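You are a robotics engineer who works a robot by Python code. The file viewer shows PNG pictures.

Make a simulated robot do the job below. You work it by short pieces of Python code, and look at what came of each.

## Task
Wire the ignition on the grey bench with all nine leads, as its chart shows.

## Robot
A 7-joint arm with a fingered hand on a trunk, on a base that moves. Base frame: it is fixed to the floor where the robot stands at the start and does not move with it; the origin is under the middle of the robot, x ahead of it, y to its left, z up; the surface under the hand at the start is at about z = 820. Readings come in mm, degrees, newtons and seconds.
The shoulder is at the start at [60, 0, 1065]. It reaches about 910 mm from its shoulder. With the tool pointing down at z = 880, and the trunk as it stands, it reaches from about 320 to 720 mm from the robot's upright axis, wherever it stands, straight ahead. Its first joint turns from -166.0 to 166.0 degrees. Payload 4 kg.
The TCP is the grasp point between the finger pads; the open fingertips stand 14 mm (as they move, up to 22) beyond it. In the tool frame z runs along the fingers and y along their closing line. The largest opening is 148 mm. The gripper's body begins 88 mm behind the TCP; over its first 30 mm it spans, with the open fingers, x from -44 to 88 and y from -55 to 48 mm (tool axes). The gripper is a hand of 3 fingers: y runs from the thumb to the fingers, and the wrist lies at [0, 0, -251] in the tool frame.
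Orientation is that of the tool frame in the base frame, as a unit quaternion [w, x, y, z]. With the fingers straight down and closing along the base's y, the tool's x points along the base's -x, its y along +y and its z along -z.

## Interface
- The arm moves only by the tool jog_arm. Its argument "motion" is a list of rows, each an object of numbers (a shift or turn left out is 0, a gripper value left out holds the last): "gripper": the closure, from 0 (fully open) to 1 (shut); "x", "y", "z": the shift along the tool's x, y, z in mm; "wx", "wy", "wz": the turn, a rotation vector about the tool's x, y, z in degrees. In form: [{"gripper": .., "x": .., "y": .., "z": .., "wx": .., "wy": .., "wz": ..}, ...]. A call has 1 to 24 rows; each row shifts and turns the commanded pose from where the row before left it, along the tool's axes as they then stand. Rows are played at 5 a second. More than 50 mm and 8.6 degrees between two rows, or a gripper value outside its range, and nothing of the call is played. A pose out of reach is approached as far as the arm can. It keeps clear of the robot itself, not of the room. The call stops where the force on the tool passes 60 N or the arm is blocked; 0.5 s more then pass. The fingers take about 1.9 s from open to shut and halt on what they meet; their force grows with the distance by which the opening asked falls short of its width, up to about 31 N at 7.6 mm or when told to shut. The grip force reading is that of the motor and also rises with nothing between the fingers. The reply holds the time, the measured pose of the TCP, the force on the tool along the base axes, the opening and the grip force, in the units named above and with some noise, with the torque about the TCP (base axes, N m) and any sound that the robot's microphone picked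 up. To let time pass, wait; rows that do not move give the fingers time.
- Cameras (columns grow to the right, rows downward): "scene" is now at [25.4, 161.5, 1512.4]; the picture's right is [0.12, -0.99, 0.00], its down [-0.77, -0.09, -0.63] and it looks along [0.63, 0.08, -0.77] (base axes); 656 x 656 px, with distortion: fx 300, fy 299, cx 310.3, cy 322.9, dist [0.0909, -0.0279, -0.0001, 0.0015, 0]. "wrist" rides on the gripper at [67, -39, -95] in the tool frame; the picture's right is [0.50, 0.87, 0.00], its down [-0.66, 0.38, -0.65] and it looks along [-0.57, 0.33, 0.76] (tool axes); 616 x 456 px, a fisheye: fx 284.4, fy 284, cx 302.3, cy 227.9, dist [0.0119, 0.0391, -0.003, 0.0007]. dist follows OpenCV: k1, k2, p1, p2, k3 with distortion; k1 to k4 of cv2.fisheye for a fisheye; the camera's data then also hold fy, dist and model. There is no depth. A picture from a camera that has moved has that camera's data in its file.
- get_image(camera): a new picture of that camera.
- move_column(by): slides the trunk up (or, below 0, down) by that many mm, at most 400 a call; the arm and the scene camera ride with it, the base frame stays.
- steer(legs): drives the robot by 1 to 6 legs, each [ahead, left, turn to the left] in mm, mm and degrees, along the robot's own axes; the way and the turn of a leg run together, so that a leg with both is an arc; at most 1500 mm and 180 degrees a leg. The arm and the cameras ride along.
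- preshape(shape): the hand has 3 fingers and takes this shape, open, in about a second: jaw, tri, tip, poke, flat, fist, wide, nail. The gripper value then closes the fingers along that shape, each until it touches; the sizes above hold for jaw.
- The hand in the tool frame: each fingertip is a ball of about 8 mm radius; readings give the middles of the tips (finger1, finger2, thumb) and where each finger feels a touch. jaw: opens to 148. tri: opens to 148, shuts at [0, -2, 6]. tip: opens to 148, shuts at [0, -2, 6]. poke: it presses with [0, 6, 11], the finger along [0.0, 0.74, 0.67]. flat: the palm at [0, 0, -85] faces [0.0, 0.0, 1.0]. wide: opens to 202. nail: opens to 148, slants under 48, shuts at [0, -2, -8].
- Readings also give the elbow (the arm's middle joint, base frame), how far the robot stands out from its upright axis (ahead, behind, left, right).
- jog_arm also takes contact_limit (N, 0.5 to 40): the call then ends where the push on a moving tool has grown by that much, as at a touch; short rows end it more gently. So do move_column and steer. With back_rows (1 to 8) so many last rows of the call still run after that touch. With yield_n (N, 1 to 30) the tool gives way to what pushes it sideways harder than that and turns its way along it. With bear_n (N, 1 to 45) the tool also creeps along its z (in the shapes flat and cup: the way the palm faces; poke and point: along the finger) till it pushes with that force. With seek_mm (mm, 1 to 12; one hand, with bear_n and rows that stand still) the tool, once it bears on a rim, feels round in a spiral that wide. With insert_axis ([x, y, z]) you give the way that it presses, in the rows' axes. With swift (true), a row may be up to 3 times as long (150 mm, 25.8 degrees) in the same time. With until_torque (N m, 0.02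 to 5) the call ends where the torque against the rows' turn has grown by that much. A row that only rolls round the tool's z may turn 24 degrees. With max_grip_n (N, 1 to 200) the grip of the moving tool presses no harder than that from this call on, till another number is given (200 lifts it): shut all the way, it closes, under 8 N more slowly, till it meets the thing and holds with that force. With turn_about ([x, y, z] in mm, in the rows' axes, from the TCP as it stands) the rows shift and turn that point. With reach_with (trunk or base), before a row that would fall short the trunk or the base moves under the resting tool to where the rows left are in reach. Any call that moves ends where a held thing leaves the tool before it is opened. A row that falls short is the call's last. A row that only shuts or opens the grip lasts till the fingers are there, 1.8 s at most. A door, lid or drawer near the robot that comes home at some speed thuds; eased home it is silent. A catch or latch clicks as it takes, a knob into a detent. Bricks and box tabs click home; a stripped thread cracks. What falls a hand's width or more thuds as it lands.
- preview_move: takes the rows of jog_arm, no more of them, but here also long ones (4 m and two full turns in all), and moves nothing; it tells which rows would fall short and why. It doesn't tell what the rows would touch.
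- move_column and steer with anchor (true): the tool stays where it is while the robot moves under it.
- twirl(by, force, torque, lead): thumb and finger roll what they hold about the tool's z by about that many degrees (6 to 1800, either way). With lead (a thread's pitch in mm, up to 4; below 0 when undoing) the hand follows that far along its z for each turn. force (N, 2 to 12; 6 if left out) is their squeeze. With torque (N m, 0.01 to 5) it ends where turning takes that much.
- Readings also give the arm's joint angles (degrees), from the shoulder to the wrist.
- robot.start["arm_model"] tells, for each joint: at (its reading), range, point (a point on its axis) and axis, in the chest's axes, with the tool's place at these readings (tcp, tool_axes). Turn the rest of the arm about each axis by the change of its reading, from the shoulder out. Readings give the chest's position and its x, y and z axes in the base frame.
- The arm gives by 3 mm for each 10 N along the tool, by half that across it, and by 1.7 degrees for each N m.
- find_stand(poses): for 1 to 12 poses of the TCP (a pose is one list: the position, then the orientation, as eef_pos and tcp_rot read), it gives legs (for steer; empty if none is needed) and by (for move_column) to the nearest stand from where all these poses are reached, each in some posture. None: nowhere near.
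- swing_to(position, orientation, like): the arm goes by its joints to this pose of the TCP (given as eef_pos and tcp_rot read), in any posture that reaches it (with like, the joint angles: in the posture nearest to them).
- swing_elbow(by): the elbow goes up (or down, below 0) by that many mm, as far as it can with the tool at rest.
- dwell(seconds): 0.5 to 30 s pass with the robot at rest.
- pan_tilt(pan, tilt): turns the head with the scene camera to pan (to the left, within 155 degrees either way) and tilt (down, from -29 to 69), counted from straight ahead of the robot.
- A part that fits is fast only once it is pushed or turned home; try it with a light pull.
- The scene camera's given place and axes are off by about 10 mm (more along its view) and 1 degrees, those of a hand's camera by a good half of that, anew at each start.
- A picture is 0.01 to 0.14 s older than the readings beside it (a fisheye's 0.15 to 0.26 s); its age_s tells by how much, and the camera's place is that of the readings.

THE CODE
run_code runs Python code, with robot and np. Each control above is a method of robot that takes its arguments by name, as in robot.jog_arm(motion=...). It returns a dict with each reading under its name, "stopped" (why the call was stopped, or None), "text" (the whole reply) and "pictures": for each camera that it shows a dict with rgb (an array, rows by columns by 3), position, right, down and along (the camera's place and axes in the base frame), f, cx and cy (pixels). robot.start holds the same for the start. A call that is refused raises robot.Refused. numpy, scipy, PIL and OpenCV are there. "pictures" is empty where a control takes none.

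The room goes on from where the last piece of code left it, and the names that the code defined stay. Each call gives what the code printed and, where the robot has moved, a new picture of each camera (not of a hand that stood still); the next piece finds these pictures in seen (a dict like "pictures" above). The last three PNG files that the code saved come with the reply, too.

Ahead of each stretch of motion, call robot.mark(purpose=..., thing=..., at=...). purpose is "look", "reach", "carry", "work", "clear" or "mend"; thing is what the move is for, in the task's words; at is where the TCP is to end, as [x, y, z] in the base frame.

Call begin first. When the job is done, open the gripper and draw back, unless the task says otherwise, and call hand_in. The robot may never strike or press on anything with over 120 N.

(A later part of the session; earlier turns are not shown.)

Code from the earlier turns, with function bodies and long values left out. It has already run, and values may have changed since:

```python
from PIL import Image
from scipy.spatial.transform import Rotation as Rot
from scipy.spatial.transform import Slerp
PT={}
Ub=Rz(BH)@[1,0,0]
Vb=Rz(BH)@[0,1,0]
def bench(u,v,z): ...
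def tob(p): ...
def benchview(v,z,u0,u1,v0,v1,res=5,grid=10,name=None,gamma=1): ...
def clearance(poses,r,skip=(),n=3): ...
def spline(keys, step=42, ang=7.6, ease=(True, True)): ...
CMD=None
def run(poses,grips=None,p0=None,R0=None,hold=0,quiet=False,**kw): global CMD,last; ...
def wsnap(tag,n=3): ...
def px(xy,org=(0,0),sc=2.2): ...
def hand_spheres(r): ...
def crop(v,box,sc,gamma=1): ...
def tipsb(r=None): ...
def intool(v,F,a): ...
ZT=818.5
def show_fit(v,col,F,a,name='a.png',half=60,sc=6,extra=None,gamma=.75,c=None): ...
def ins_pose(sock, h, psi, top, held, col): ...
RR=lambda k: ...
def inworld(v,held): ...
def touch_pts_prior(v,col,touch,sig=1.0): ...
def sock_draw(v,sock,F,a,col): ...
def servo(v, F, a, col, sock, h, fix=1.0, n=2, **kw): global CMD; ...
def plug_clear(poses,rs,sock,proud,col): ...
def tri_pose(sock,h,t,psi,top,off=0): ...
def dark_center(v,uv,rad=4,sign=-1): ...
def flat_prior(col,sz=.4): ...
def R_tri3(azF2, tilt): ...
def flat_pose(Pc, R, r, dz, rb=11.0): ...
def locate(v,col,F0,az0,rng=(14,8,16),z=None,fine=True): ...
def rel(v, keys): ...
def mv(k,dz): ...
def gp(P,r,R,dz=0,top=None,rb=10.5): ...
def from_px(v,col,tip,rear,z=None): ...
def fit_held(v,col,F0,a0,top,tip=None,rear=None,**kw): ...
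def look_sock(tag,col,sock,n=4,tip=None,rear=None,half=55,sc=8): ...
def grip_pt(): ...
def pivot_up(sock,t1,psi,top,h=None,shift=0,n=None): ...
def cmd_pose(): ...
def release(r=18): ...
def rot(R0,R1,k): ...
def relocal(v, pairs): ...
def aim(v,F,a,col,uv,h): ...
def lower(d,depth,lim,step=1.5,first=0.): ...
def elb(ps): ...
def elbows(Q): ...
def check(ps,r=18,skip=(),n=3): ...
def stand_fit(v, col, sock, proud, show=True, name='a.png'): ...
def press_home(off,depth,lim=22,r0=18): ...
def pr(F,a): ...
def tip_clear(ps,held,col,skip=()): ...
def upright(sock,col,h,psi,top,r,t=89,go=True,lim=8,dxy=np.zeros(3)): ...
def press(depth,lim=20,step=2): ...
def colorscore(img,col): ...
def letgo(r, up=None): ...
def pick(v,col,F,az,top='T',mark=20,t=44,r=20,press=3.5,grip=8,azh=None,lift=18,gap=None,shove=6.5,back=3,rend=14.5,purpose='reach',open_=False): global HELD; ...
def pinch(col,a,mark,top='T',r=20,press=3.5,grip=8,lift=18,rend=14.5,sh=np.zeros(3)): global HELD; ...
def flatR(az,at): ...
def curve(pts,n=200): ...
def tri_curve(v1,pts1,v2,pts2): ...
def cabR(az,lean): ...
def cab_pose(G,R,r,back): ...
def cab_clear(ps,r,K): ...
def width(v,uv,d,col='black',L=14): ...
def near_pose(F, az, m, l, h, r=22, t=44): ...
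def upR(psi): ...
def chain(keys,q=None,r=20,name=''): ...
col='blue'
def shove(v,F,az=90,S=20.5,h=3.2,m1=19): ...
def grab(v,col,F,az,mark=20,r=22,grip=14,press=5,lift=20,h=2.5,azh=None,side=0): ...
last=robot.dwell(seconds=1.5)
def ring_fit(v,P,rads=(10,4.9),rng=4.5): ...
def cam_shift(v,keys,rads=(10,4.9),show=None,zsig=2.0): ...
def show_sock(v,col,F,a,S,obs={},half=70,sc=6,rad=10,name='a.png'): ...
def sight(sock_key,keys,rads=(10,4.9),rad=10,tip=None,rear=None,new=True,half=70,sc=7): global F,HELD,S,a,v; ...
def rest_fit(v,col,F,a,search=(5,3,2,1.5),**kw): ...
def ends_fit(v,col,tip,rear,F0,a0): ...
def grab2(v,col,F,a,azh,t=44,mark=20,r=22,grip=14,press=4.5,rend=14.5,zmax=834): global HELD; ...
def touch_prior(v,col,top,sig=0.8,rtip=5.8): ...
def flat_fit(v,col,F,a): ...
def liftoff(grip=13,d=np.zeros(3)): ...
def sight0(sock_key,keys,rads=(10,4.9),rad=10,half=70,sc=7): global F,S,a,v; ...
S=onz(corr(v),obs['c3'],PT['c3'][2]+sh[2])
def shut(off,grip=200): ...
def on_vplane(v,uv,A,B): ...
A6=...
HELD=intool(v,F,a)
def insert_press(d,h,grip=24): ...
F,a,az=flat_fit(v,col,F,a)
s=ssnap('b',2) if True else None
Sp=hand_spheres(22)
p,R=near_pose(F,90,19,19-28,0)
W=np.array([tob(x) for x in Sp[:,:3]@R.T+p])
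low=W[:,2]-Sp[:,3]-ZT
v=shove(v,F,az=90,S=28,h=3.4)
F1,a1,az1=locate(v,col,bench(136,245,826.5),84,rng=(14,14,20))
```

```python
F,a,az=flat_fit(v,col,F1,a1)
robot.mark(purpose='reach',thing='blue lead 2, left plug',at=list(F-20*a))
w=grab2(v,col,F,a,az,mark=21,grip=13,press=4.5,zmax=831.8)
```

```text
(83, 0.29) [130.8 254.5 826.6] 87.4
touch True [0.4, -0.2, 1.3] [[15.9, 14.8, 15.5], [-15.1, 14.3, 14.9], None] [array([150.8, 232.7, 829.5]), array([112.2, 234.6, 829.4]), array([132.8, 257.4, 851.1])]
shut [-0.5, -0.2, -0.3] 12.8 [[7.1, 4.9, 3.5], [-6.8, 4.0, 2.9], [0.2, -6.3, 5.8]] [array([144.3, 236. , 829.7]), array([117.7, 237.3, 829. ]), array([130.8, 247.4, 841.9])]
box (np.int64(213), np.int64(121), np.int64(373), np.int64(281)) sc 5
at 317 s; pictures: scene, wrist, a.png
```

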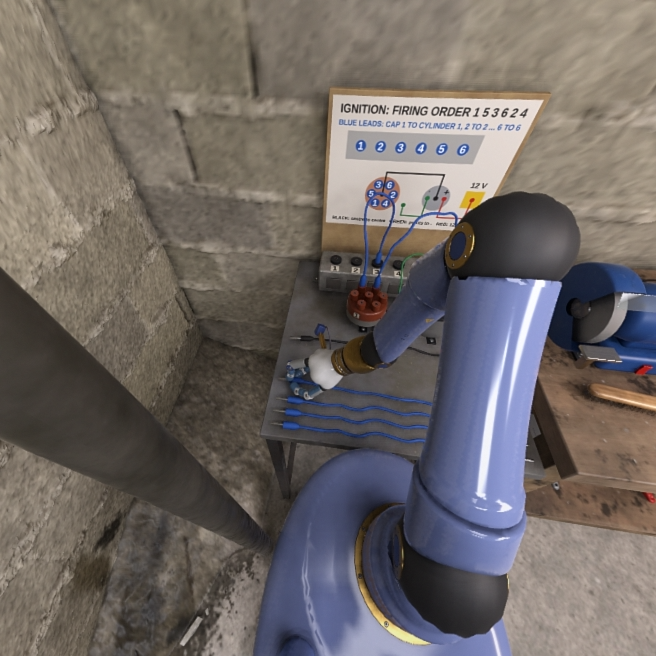

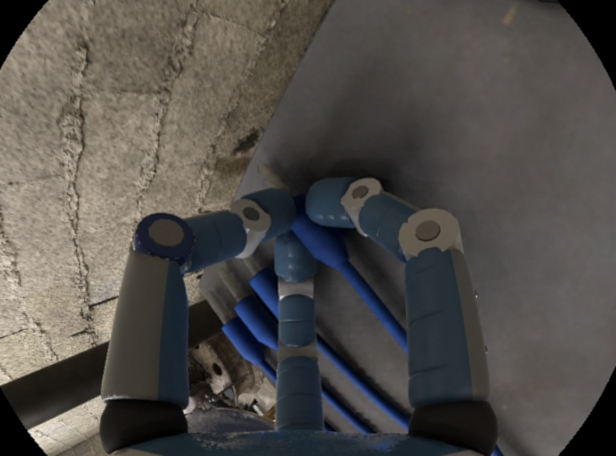

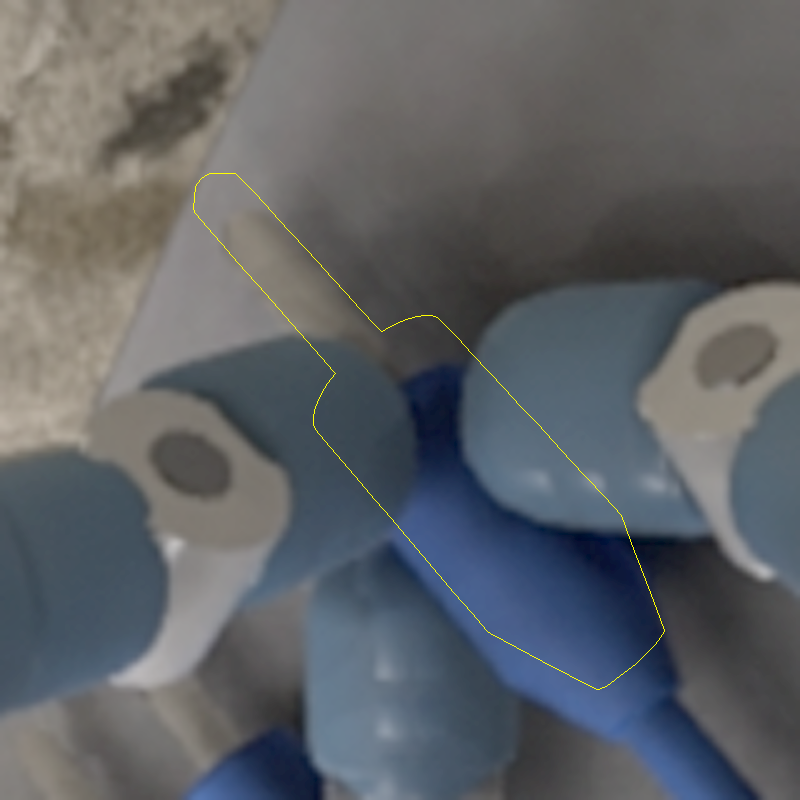

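```python
org=(213,121)
Fh,ah=fit_held(w,col,*inworld(w,HELD),'T',tip=px((236,218),org,5),rear=px((655,715),org,5))
show_fit(w,col,Fh,ah,half=80,sc=5,gamma=.6,c=np.array([293,201]));print(tob(Fh),ah)
```

```text
(60, 0.34) F_tool [ 0.4 -4.5 12.6] t 46.5 skew -0.1 marks [13.5, 13.5, 3.3] dist [13.5, 13.1, 12.6]
box (np.int64(213), np.int64(121), np.int64(373), np.int64(281)) sc 5
[131.44 250.21 829.14] [ 0.22  0.98 -0.04]
at 317 s; pictures: a.png
```

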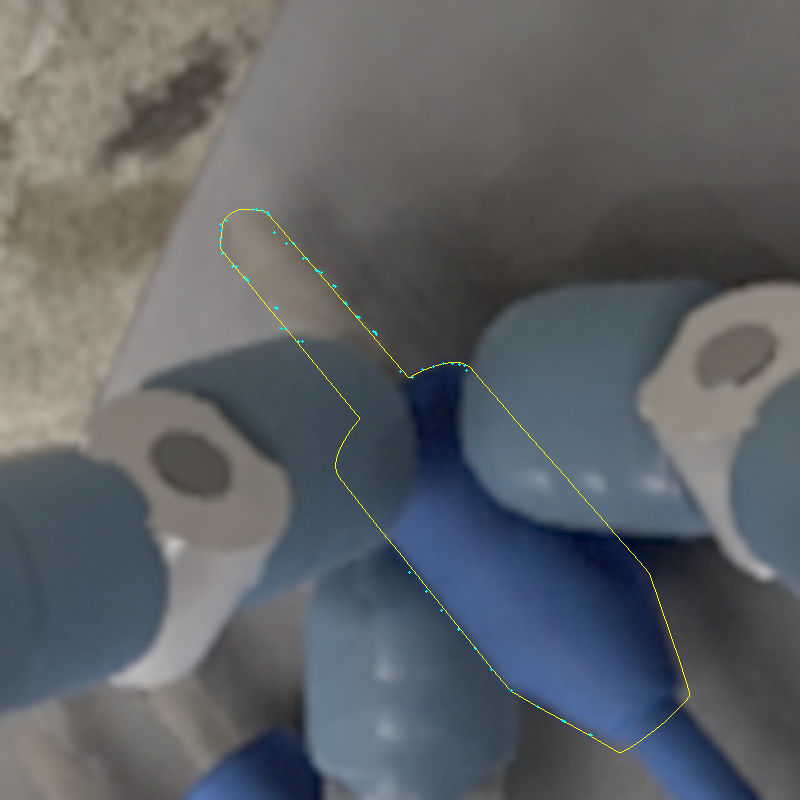

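```python
HELD=intool(w,Fh,ah)
robot.mark(purpose='carry',thing='blue lead 2 to cap tower 2',at=list(PT['c2']+[0,0,55]))
w=liftoff(13,8*Ub-4*Vb)
Fh,ah=fit_held(w,col,*inworld(w,HELD),'T',search=(3,2,1.5));show_fit(w,col,Fh,ah,name='b.png',half=80,sc=5,gamma=.6,c=np.array([290,201]));print(last['fingertips'])
```

```text
t 318.0 stop None p [571.2 418.9 865.7] F [0.3, 0.4, -1.3] M [0.01, -0.02, 0.01] w 21.9 ff 13.2 tips [[13.9, 4.8, 2.7], [-12.7, 5.3, 3.2], [-0.1, -10.5, 0.5]] q [2, 29, 12, 135, 81, 38, 26] {'touch': [[7.2, 5.0, 3.4], [-6.0, 4.8, 3.1], [-0.1, -5.0, 6.3]]}
   err [-0.1  0.9 -0.3] [ 0.11  0.11 -0.05]
box (np.int64(210), np.int64(121), np.int64(370), np.int64(281)) sc 5
(68, 0.45) F_tool [ 0.4 -3.8 12.6] t 47.3 skew 0.1 marks [13.2, 13.1, 4.4] dist [13.5, 13.1, 13.2]
box (np.int64(210), np.int64(121), np.int64(370), np.int64(281)) sc 5
[[13.9, 4.8, 2.7], [-12.7, 5.3, 3.2], [-0.1, -10.5, 0.5]]
at 318 s; pictures: scene, wrist, a.png, b.png
```

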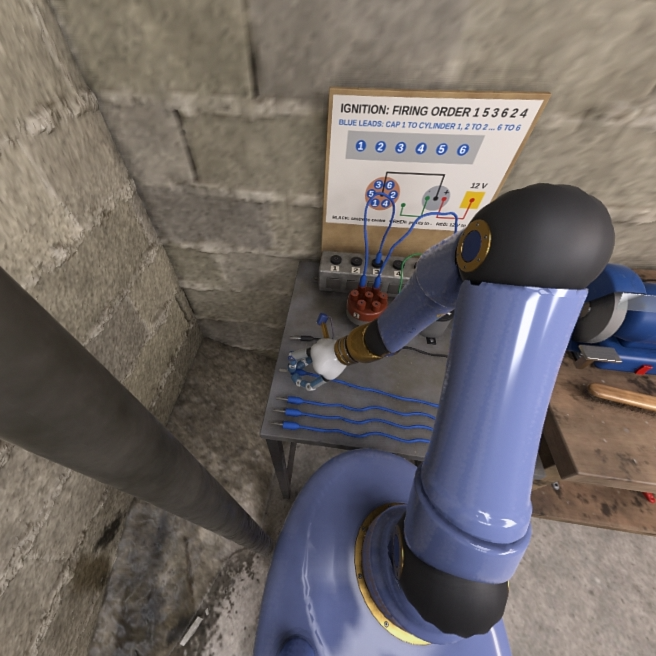

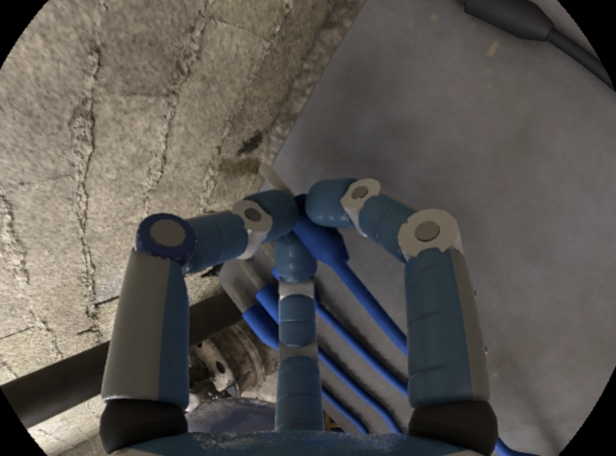

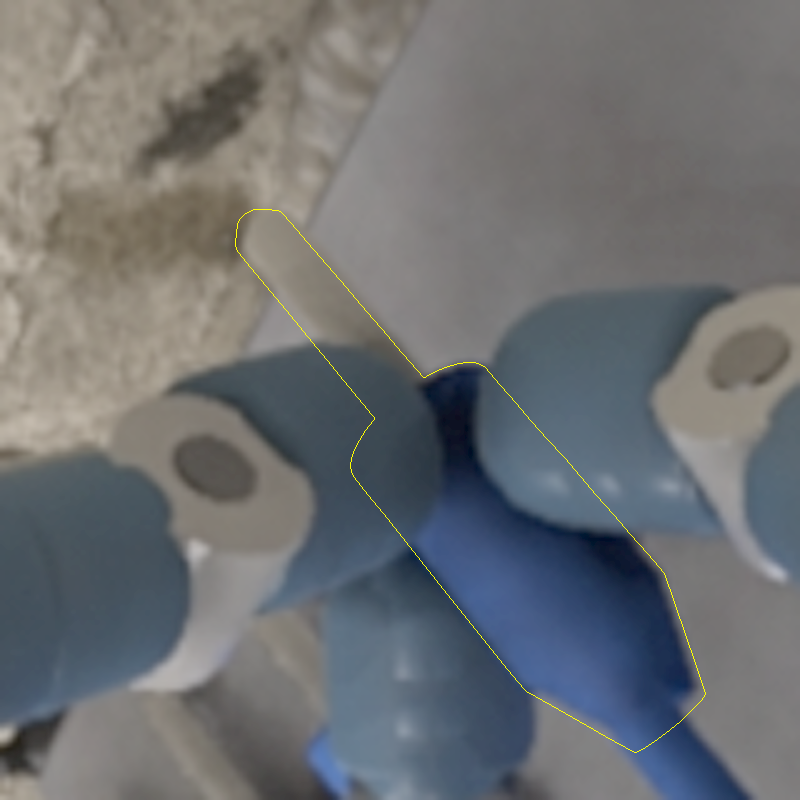

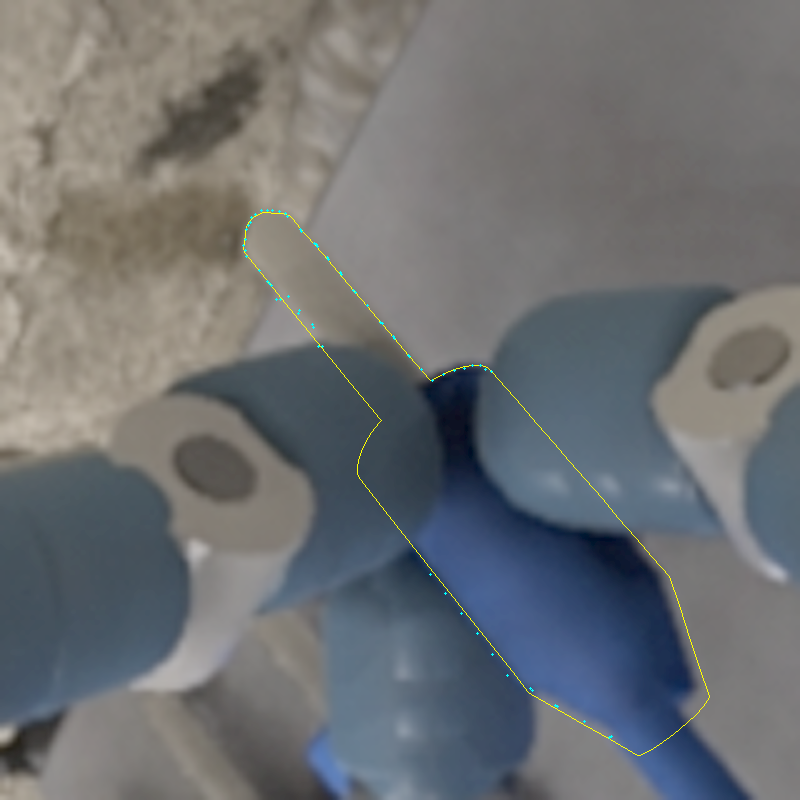

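```python
Fh,ah=fit_held(w,col,*inworld(w,HELD),'T',tip=px((252,217),(210,121),5),rear=px((660,718),(210,121),5));HELD=intool(w,Fh,ah)
print([tob(x).round(0) for x in A6]); print('A3' in globals())
for psi in (92,100,108,115,125):
    p1,R1=ins_pose(PT['c2'],10,psi,'T',HELD,col);p2,R2=ins_pose(PT['c2'],-12,psi,'T',HELD,col)
    print(psi,clearance([(p1,R1),(p2,R2)],14,(),3),cab_clear([(p1,R1),(p2,R2)],14,A6))
    p3,R3=tri_pose(PT['c2'],37,87,psi,'T');print('   upright',clearance([(p3,R3),(p3-[0,0,19],R3)],21,(),3),cab_clear([(p3,R3),(p3-[0,0,19],R3)],21,A6))
```

```text
(56, 0.5) F_tool [-0.3 -4.1 13.7] t 47.2 skew -0.6 marks [14.0, 14.2, 5.3] dist [14.3, 12.3, 13.7]
[array([394.,  50., 960.]), array([397.,  45., 995.]), array([ 403.,   34., 1049.]), array([ 421.,    7., 1089.]), array([ 434.,  -15., 1110.]), array([ 464.,  -65., 1105.]), array([ 494., -114., 1082.]), array([ 511., -143., 1010.])]
False
92 [('plc6', (5.7, 1, 9)), ('twc2', (9.1, 1, 0)), ('twc0', (11.9, 1, 1))] [-4.0, -6.0]
   upright [('twc0', (10.2, 1, 0)), ('twc2', (12.1, 1, 0)), ('plc6', (14.5, 1, 9))] [1.0, -1.0]
100 [('plc6', (4.6, 1, 9)), ('twc2', (9.1, 1, 0)), ('twc0', (12.1, 1, 1))] [1.0, -1.0]
   upright [('twc0', (10.5, 1, 0)), ('plc6', (11.0, 1, 9)), ('twc2', (12.1, 1, 0))] [-3.0, -1.0]
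108 [('plc6', (3.9, 1, 9)), ('twc2', (9.1, 1, 0)), ('twc0', (12.6, 1, 1))] [6.0, 3.0]
   upright [('plc6', (7.4, 1, 10)), ('twc0', (11.1, 1, 0)), ('twc2', (12.1, 1, 0))] [-5.0, -6.0]
115 [('plc6', (3.9, 1, 9)), ('twc2', (9.1, 1, 0)), ('twc0', (13.4, 1, 1))] [10.0, 8.0]
   upright [('plc6', (4.1, 1, 10)), ('twc0', (12.0, 1, 0)), ('twc2', (12.1, 1, 0))] [-8.0, -9.0]
125 [('plc6', (4.5, 1, 9)), ('twc2', (9.1, 1, 0)), ('twc4', (13.6, 1, 1))] [14.0, 13.0]
   upright [('plc6', (-0.2, 1, 10)), ('twc2', (12.1, 1, 0)), ('twc4', (12.1, 1, 0))] [-8.0, -9.0]
at 318 s; pictures: none, as the robot has not moved
```

```python
A3=np.array([bench(*x) for x in [(394,89,960),(396,88,1020),(405,85,1080),(430,75,1128),(470,60,1125),(500,48,1070),(511,43,980)]])
psi=104
p0,R0=CMD;p1,R1=ins_pose(PT['c2'],10,psi,'T',HELD,col)
sl=Slerp([0,1],Rot.from_matrix([R0,R1]));Rm=lambda k:sl([k]).as_matrix()[0]
keys=[(p0,R0),(bench(210,205,925),Rm(.25)),(bench(295,125,985),Rm(.7)),(p1+[0,0,10]-17*Ub+8*Vb,Rm(.96)),(p1,R1)]
ps=spline(keys,step=34,ang=6.5);check(ps,14);print(tip_clear(ps,HELD,col));print(cab_clear(ps,14,A6));print(cab_clear(ps,14,A3));print(tob(p1))
```

```text
n 15 q end [-37.  43. -26.  80. -28.  66. 106.   0.] qmin [-37.  21. -26.  80. -28.  37.  34.] qmax [ -0.  43.  10. 132.  74.  66. 106.   0.] pole min 240.0 end 246.0 elbow [ 445.  356. 1288.]
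[('plc6', (17.5, 14, 8)), ('plc3', (29.7, 14, 2)), ('twc2', (31.0, 14, 0))]
[(10.0, 'twc2', 14), (19.4, 'twc4', 12), (19.9, 'twc1', 11)]
[208.0, 196.0, 187.0, 170.0, 155.0, 143.0, 132.0, 120.0, 107.0, 93.0, 76.0, 57.0, 36.0, 16.0, 4.0]
[185.0, 170.0, 158.0, 148.0, 132.0, 117.0, 103.0, 89.0, 75.0, 60.0, 44.0, 29.0, 18.0, 11.0, 2.0]
[359.13  38.86 977.24]
at 318 s; pictures: none, as the robot has not moved
```

```python
for psi in (85,95,104,112,120,130):
    p1,R1=ins_pose(PT['c2'],10,psi,'T',HELD,col);p2,R2=ins_pose(PT['c2'],-12,psi,'T',HELD,col)
    pp=[(p1,R1),(p2,R2)];print(psi,clearance(pp,14,(),3)[:1],clearance(pp,21,(),3)[:1],cab_clear(pp,14,A6),cab_clear(pp,14,A3))
for psi in (60,70,80,90,100,110,150,170,180,190,200):
    p3,R3=tri_pose(PT['c2'],37,87,psi,'T');pp=[(p3,R3),(p3-[0,0,19],R3)];print('   upright',psi,clearance(pp,21,(),3)[:2],cab_clear(pp,21,A6),cab_clear(pp,21,A3))
```

```text
85 [('plc6', (7.1, 1, 9))] [('twc2', (6.4, 1, 0))] [-7.0, -8.0] [-10.0, -9.0]
95 [('plc6', (5.2, 1, 9))] [('plc6', (3.9, 1, 9))] [-2.0, -4.0] [-4.0, -7.0]
104 [('plc6', (4.2, 1, 9))] [('plc6', (1.7, 1, 9))] [4.0, 1.0] [2.0, -0.0]
112 [('plc6', (3.8, 1, 9))] [('plc6', (0.4, 1, 9))] [9.0, 6.0] [4.0, 4.0]
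120 [('plc6', (4.1, 1, 9))] [('plc6', (-0.1, 1, 9))] [12.0, 11.0] [6.0, 6.0]
130 [('plc6', (5.1, 1, 9))] [('plc6', (0.5, 1, 9))] [15.0, 14.0] [7.0, 6.0]
   upright 60 [('plc6', (1.4, 1, 2)), ('plc3', (11.9, 1, 3))] [3.0, -5.0] [-0.0, -0.0]
   upright 70 [('plc6', (6.8, 1, 2)), ('twc0', (11.4, 1, 0))] [4.0, -4.0] [5.0, 4.0]
   upright 80 [('twc0', (10.5, 1, 0)), ('plc6', (11.5, 1, 1))] [5.0, -3.0] [13.0, 12.0]
   upright 90 [('twc0', (10.2, 1, 0)), ('twc2', (12.1, 1, 0))] [2.0, -2.0] [4.0, 8.0]
   upright 100 [('twc0', (10.5, 1, 0)), ('plc6', (11.0, 1, 9))] [-3.0, -1.0] [-7.0, -3.0]
   upright 110 [('plc6', (6.5, 1, 10)), ('twc0', (11.3, 1, 0))] [-6.0, -7.0] [-5.0, -9.0]
   upright 150 [('plc6', (-4.6, 1, 9)), ('twc4', (10.3, 1, 0))] [-1.0, -3.0] [17.0, 17.0]
   upright 170 [('plc6', (-0.5, 1, 10)), ('twc4', (11.4, 1, 0))] [10.0, 4.0] [4.0, 4.0]
   upright 180 [('plc6', (3.4, 1, 9)), ('twc2', (12.1, 1, 0))] [11.0, 4.0] [4.0, 4.0]
   upright 190 [('plc6', (7.6, 1, 9)), ('twc2', (12.1, 1, 0))] [11.0, 4.0] [9.0, 9.0]
   upright 200 [('plc6', (11.9, 1, 9)), ('twc0', (12.0, 1, 8))] [10.0, 4.0] [17.0, 16.0]
at 318 s; pictures: none, as the robot has not moved
```

```python
psi=108
p0,R0=CMD;p1,R1=ins_pose(PT['c2'],10,psi,'T',HELD,col)
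sl=Slerp([0,1],Rot.from_matrix([R0,R1]));Rm=lambda k:sl([k]).as_matrix()[0]
keys=[(p0,R0),(bench(210,205,925),Rm(.25)),(bench(295,120,985),Rm(.7)),(p1+[0,0,10]-17*Ub+6*Vb,Rm(.96)),(p1,R1)]
ps=spline(keys,step=34,ang=6.5);check(ps,14)
robot.mark(purpose='carry',thing='blue lead 2 to cap tower 2',at=list(p1))
run(ps,hold=2)
sight('c2',['c2','c0','c4'])
```

```text
n 15 q end [-38.  41. -26.  84. -30.  62. 105.   0.] qmin [-38.  21. -26.  84. -30.  37.  34.] qmax [ -0.  41.  10. 132.  74.  62. 105.   0.] pole min 238.0 end 241.0 elbow [ 437.  355. 1296.]
[('plc6', (17.1, 14, 8)), ('twc2', (31.0, 14, 0)), ('plc3', (32.3, 14, 2))]
t 321.9 stop None p [752.7 188.3 978. ] F [-0.3, 0.2, -0.6] M [0.03, -0.03, -0.02] w 17.8 ff 13.6 tips [[11.9, 4.9, 3.4], [-12.5, 2.2, 4.3], [-0.4, -8.1, 1.7]] q [-38, 41, -27, 84, -29, 62, 104] {'mean force': [0.25, 0.08, 0.18], 'touch': [[6.9, 5.5, 5.2], [-8.0, 5.1, 5.3], [-1.0, -4.8, 8.4]]}
   err [-2.9 -0.1  0.7] [ 0.02  0.5  -0.24]
c2 [-1.5  0.6] 13.8 | c0 [-1.2  0.3] 12.9 | c4 [-1.   0.3] 18.2 | 
shift [-1.7 -0.3 -0.7] res [ 0.3 -0.3 -0.1  0.2 -0.1  0. ]
(51, 0.29) F_tool [ 0.7 -3.7 15.2] t 39.7 skew -5.5 marks [13.0, 12.7, 5.3] dist [13.0, 12.9, 13.2]
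tip-S [ 1.8  3.3 10.8] [ 0.06  0.14 -0.99]
box (np.int64(203), np.int64(105), np.int64(343), np.int64(245)) 7
at 322 s; pictures: scene, wrist, a.png
```

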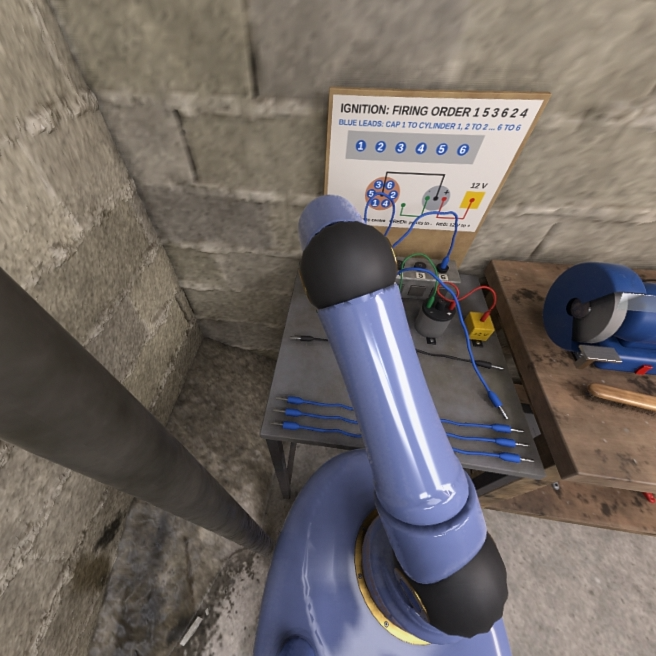

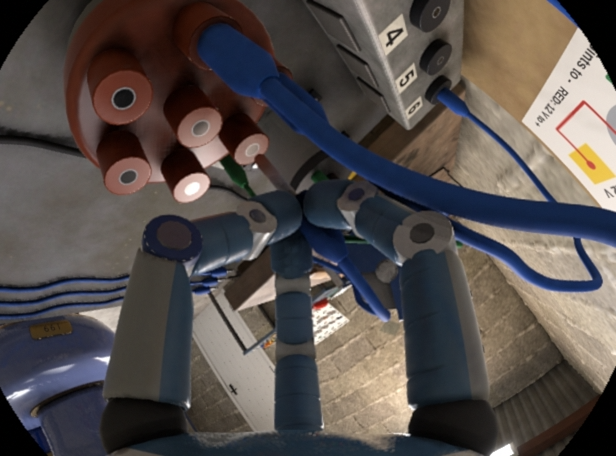

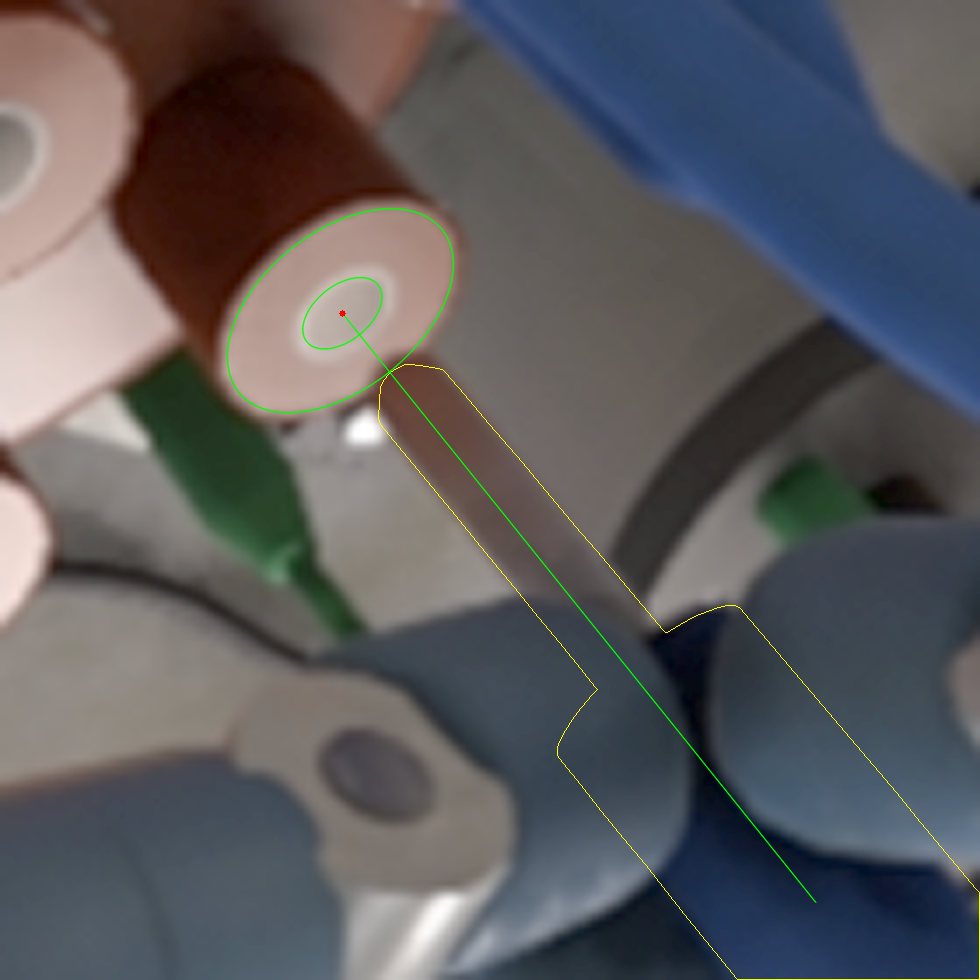

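```python
show_fit(v,col,F,a,half=80,sc=6,gamma=.5,c=np.array([300,210]));print(v['tips'])
Image.fromarray(crop(v,(220,130,380,290),6,.5)).save('b.png')
```

```text
box (np.int64(220), np.int64(130), np.int64(380), np.int64(290)) sc 6
[[ 11.9   4.9   3.4]
 [-12.5   2.2   4.3]
 [ -0.4  -8.1   1.7]]
at 322 s; pictures: a.png, b.png
```

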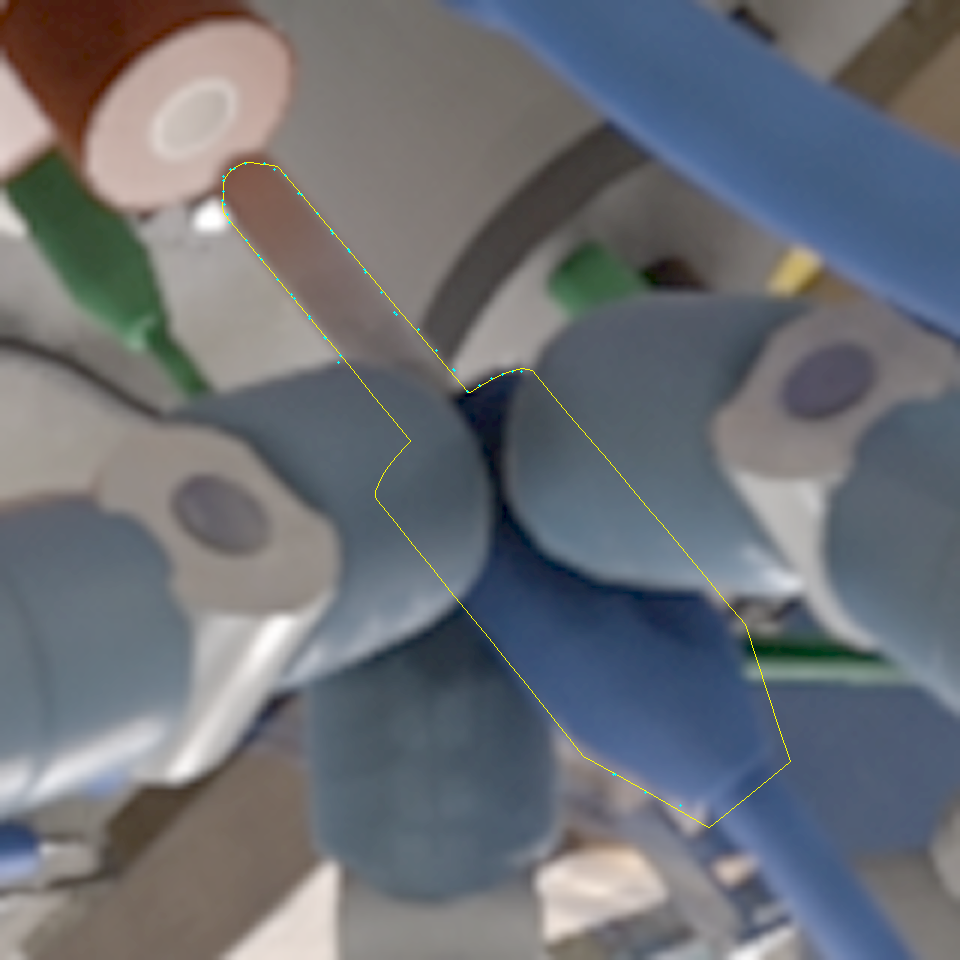

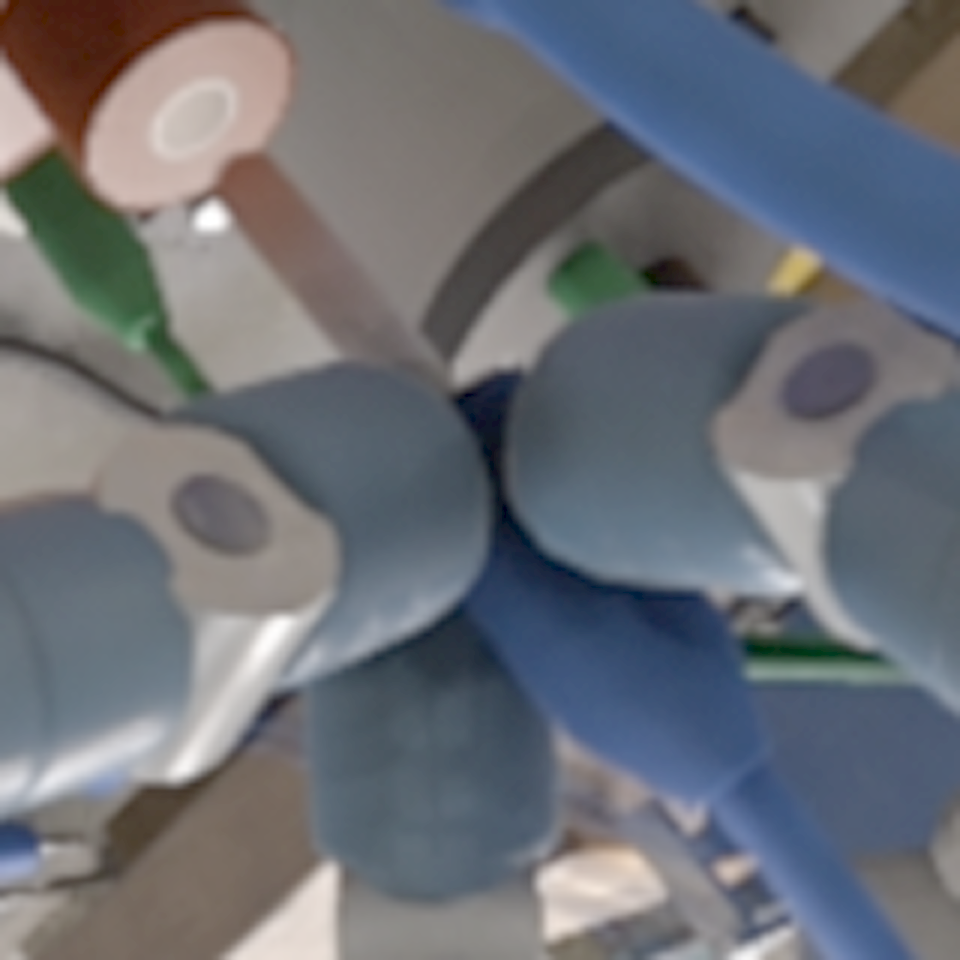

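```python
org=(220,130)
sight('c2',['c2','c0','c4'],tip=px((242,172),org,6),rear=px((738,778),org,6),new=False)
show_fit(v,col,F,a,name='b.png',half=80,sc=6,gamma=.5,c=np.array([300,210]));
```

```text
c2 [-1.5  0.6] 13.8 | c0 [-1.2  0.3] 12.9 | c4 [-1.   0.3] 18.2 | 
shift [-1.7 -0.3 -0.7] res [ 0.3 -0.3 -0.1  0.2 -0.1  0. ]
(47, 0.45) F_tool [-0.  -3.7 16.8] t 37.9 skew -6.7 marks [13.5, 13.7, 5.8] dist [14.6, 12.6, 14.6]
tip-S [1.8 3.2 9.9] [ 0.07  0.18 -0.98]
box (np.int64(203), np.int64(105), np.int64(343), np.int64(245)) 7
box (np.int64(220), np.int64(130), np.int64(380), np.int64(290)) sc 6
at 322 s; pictures: a.png, b.png
```

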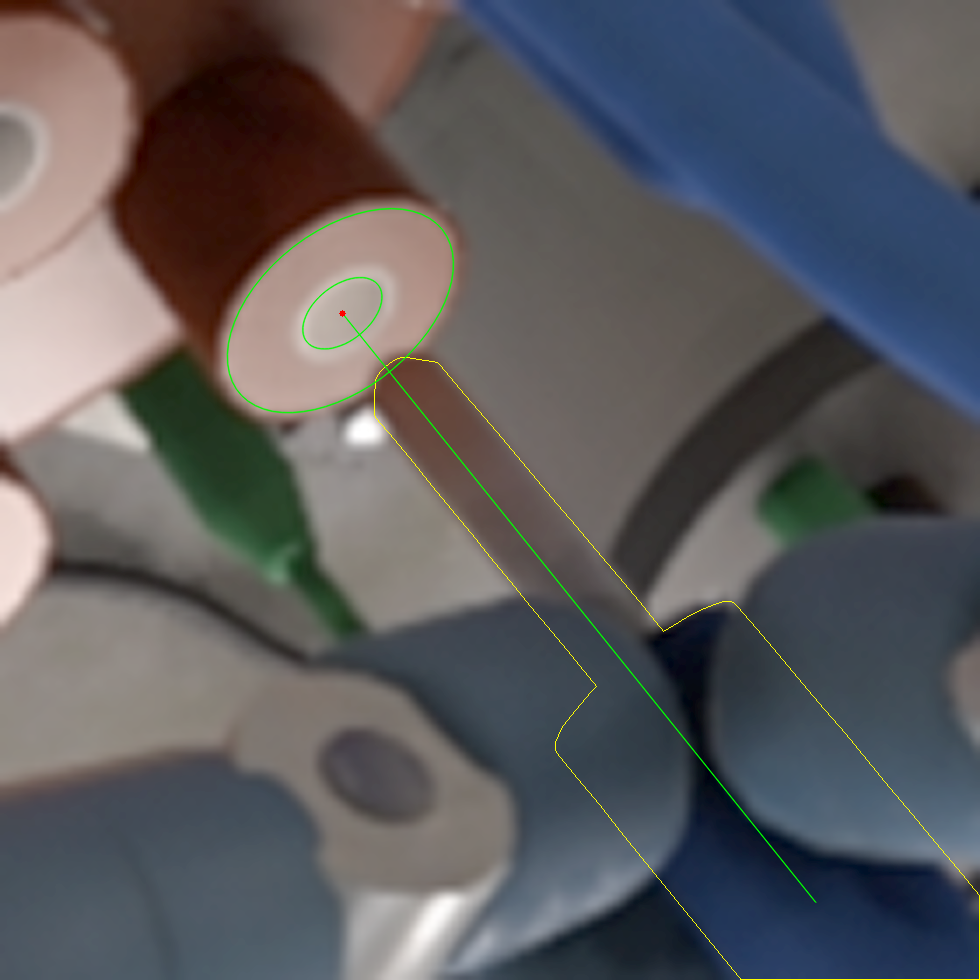

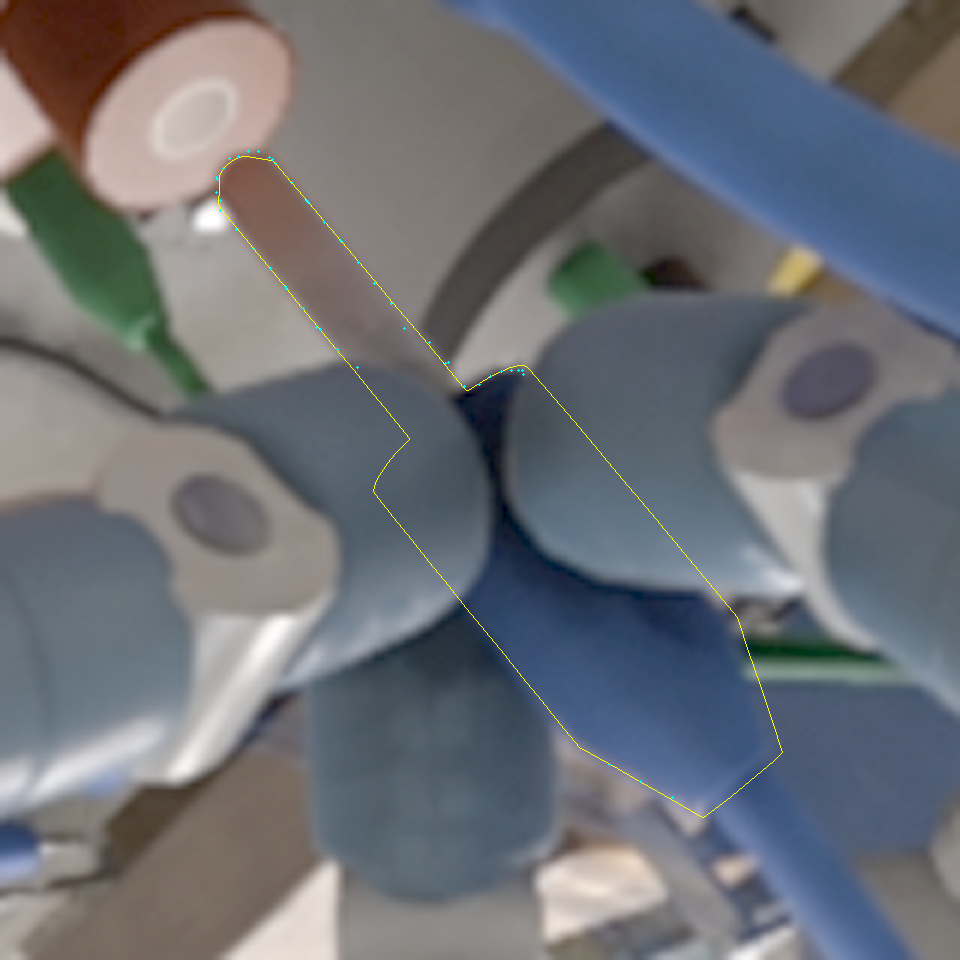

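```python
robot.mark(purpose='carry',thing='blue lead 2 to cap tower 2',at=list(v['tcp']-[2,3,6]))
servo(v,F,a,col,S,3.5,fix=.55,hold=1)
sight0('c2',['c2','c0','c4']);show_fit(v,col,F,a,name='b.png',half=80,sc=6,gamma=.5,c=np.array([300,210]));
```

```text
t 323.4 stop None p [755.4 190.1 969.1] F [-0.5, -0.1, 0.4] M [0.03, -0.05, 0.04] w 12.7 ff 13.3 tips [[10.2, 4.9, 3.2], [-11.9, 0.7, 3.3], [-0.2, -7.5, 2.8]] q [-40, 46, -28, 82, -31, 65, 106] {'touch': [[6.1, 5.1, 7.3], [-8.1, 4.5, 9.5], [0.2, -7.5, 9.9]]}
   err [ 2.5  0.6 -1.9] [-0.05 -0.4  -0.04]
c2 [1.3 4.4] 11.1 | c0 [1.2 2.4] 17.0 | c4 [2.4 3.2] 17.2 | 
shift [-0.8 -0.2 -2.8] res [ 0.5  0.  -0.5  0.1  0.1 -0.1]
tip-S [1.6 0.2 3.8] [ 0.04  0.08 -1.  ]
box (np.int64(204), np.int64(108), np.int64(344), np.int64(248)) 7
box (np.int64(220), np.int64(130), np.int64(380), np.int64(290)) sc 6
at 324 s; pictures: scene, wrist, a.png, b.png
```

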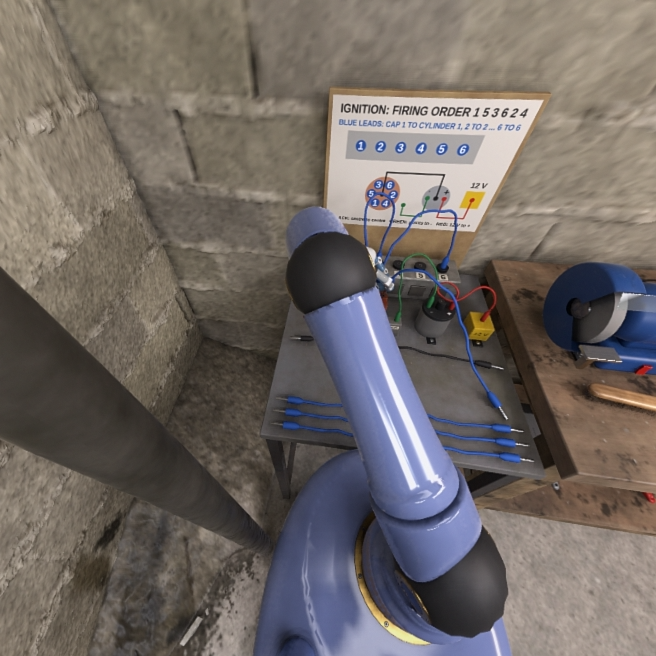

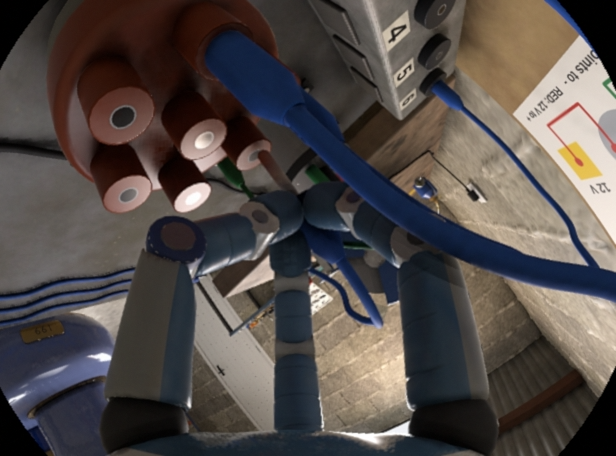

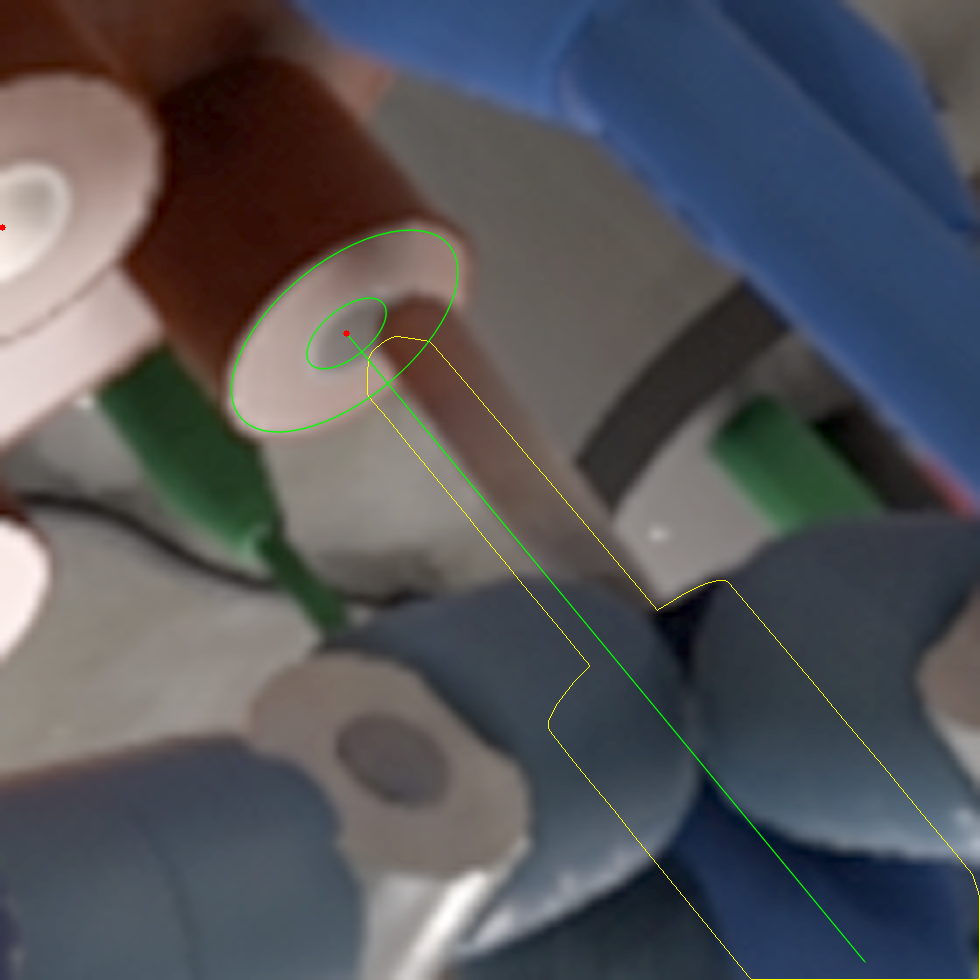

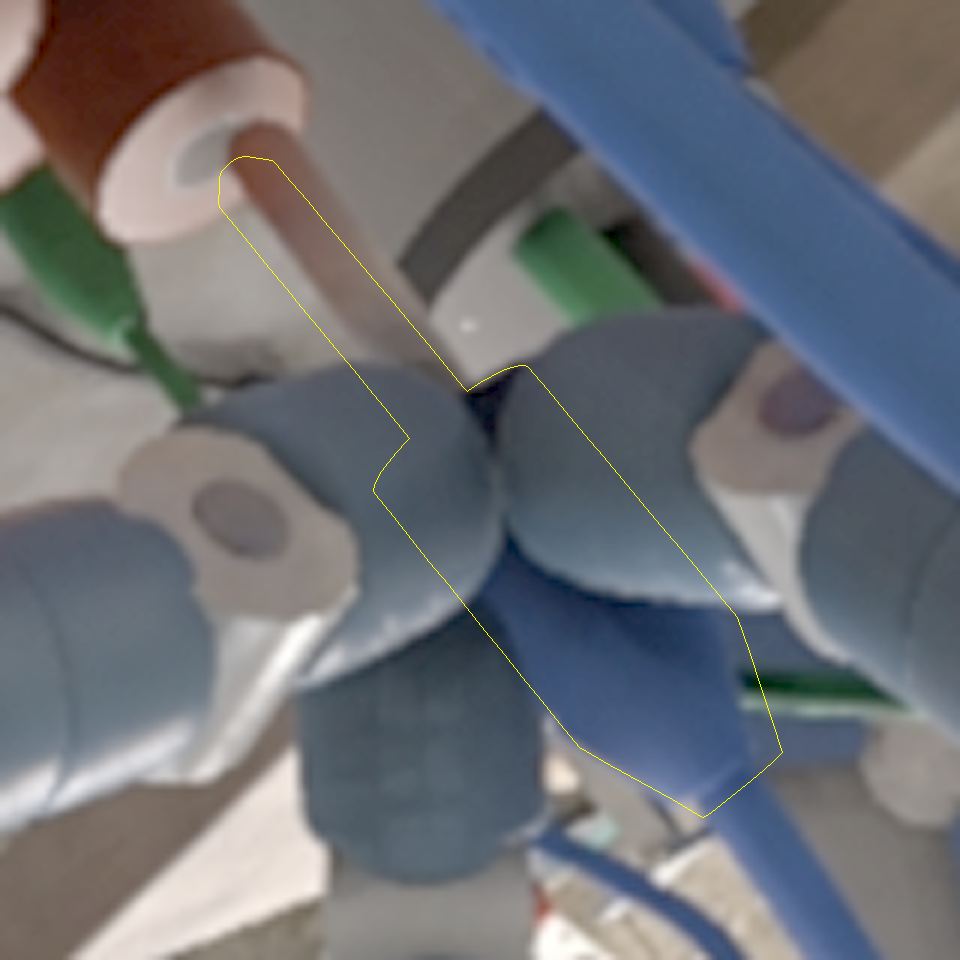

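```python
v=wsnap('s',2)
Image.fromarray(crop(v,(220,130,380,290),6,.5)).save('b.png');Image.fromarray(crop(v,(0,0,616,456),2,.7)).save('a.png')
```

```text
at 324 s; pictures: b.png, a.png
```

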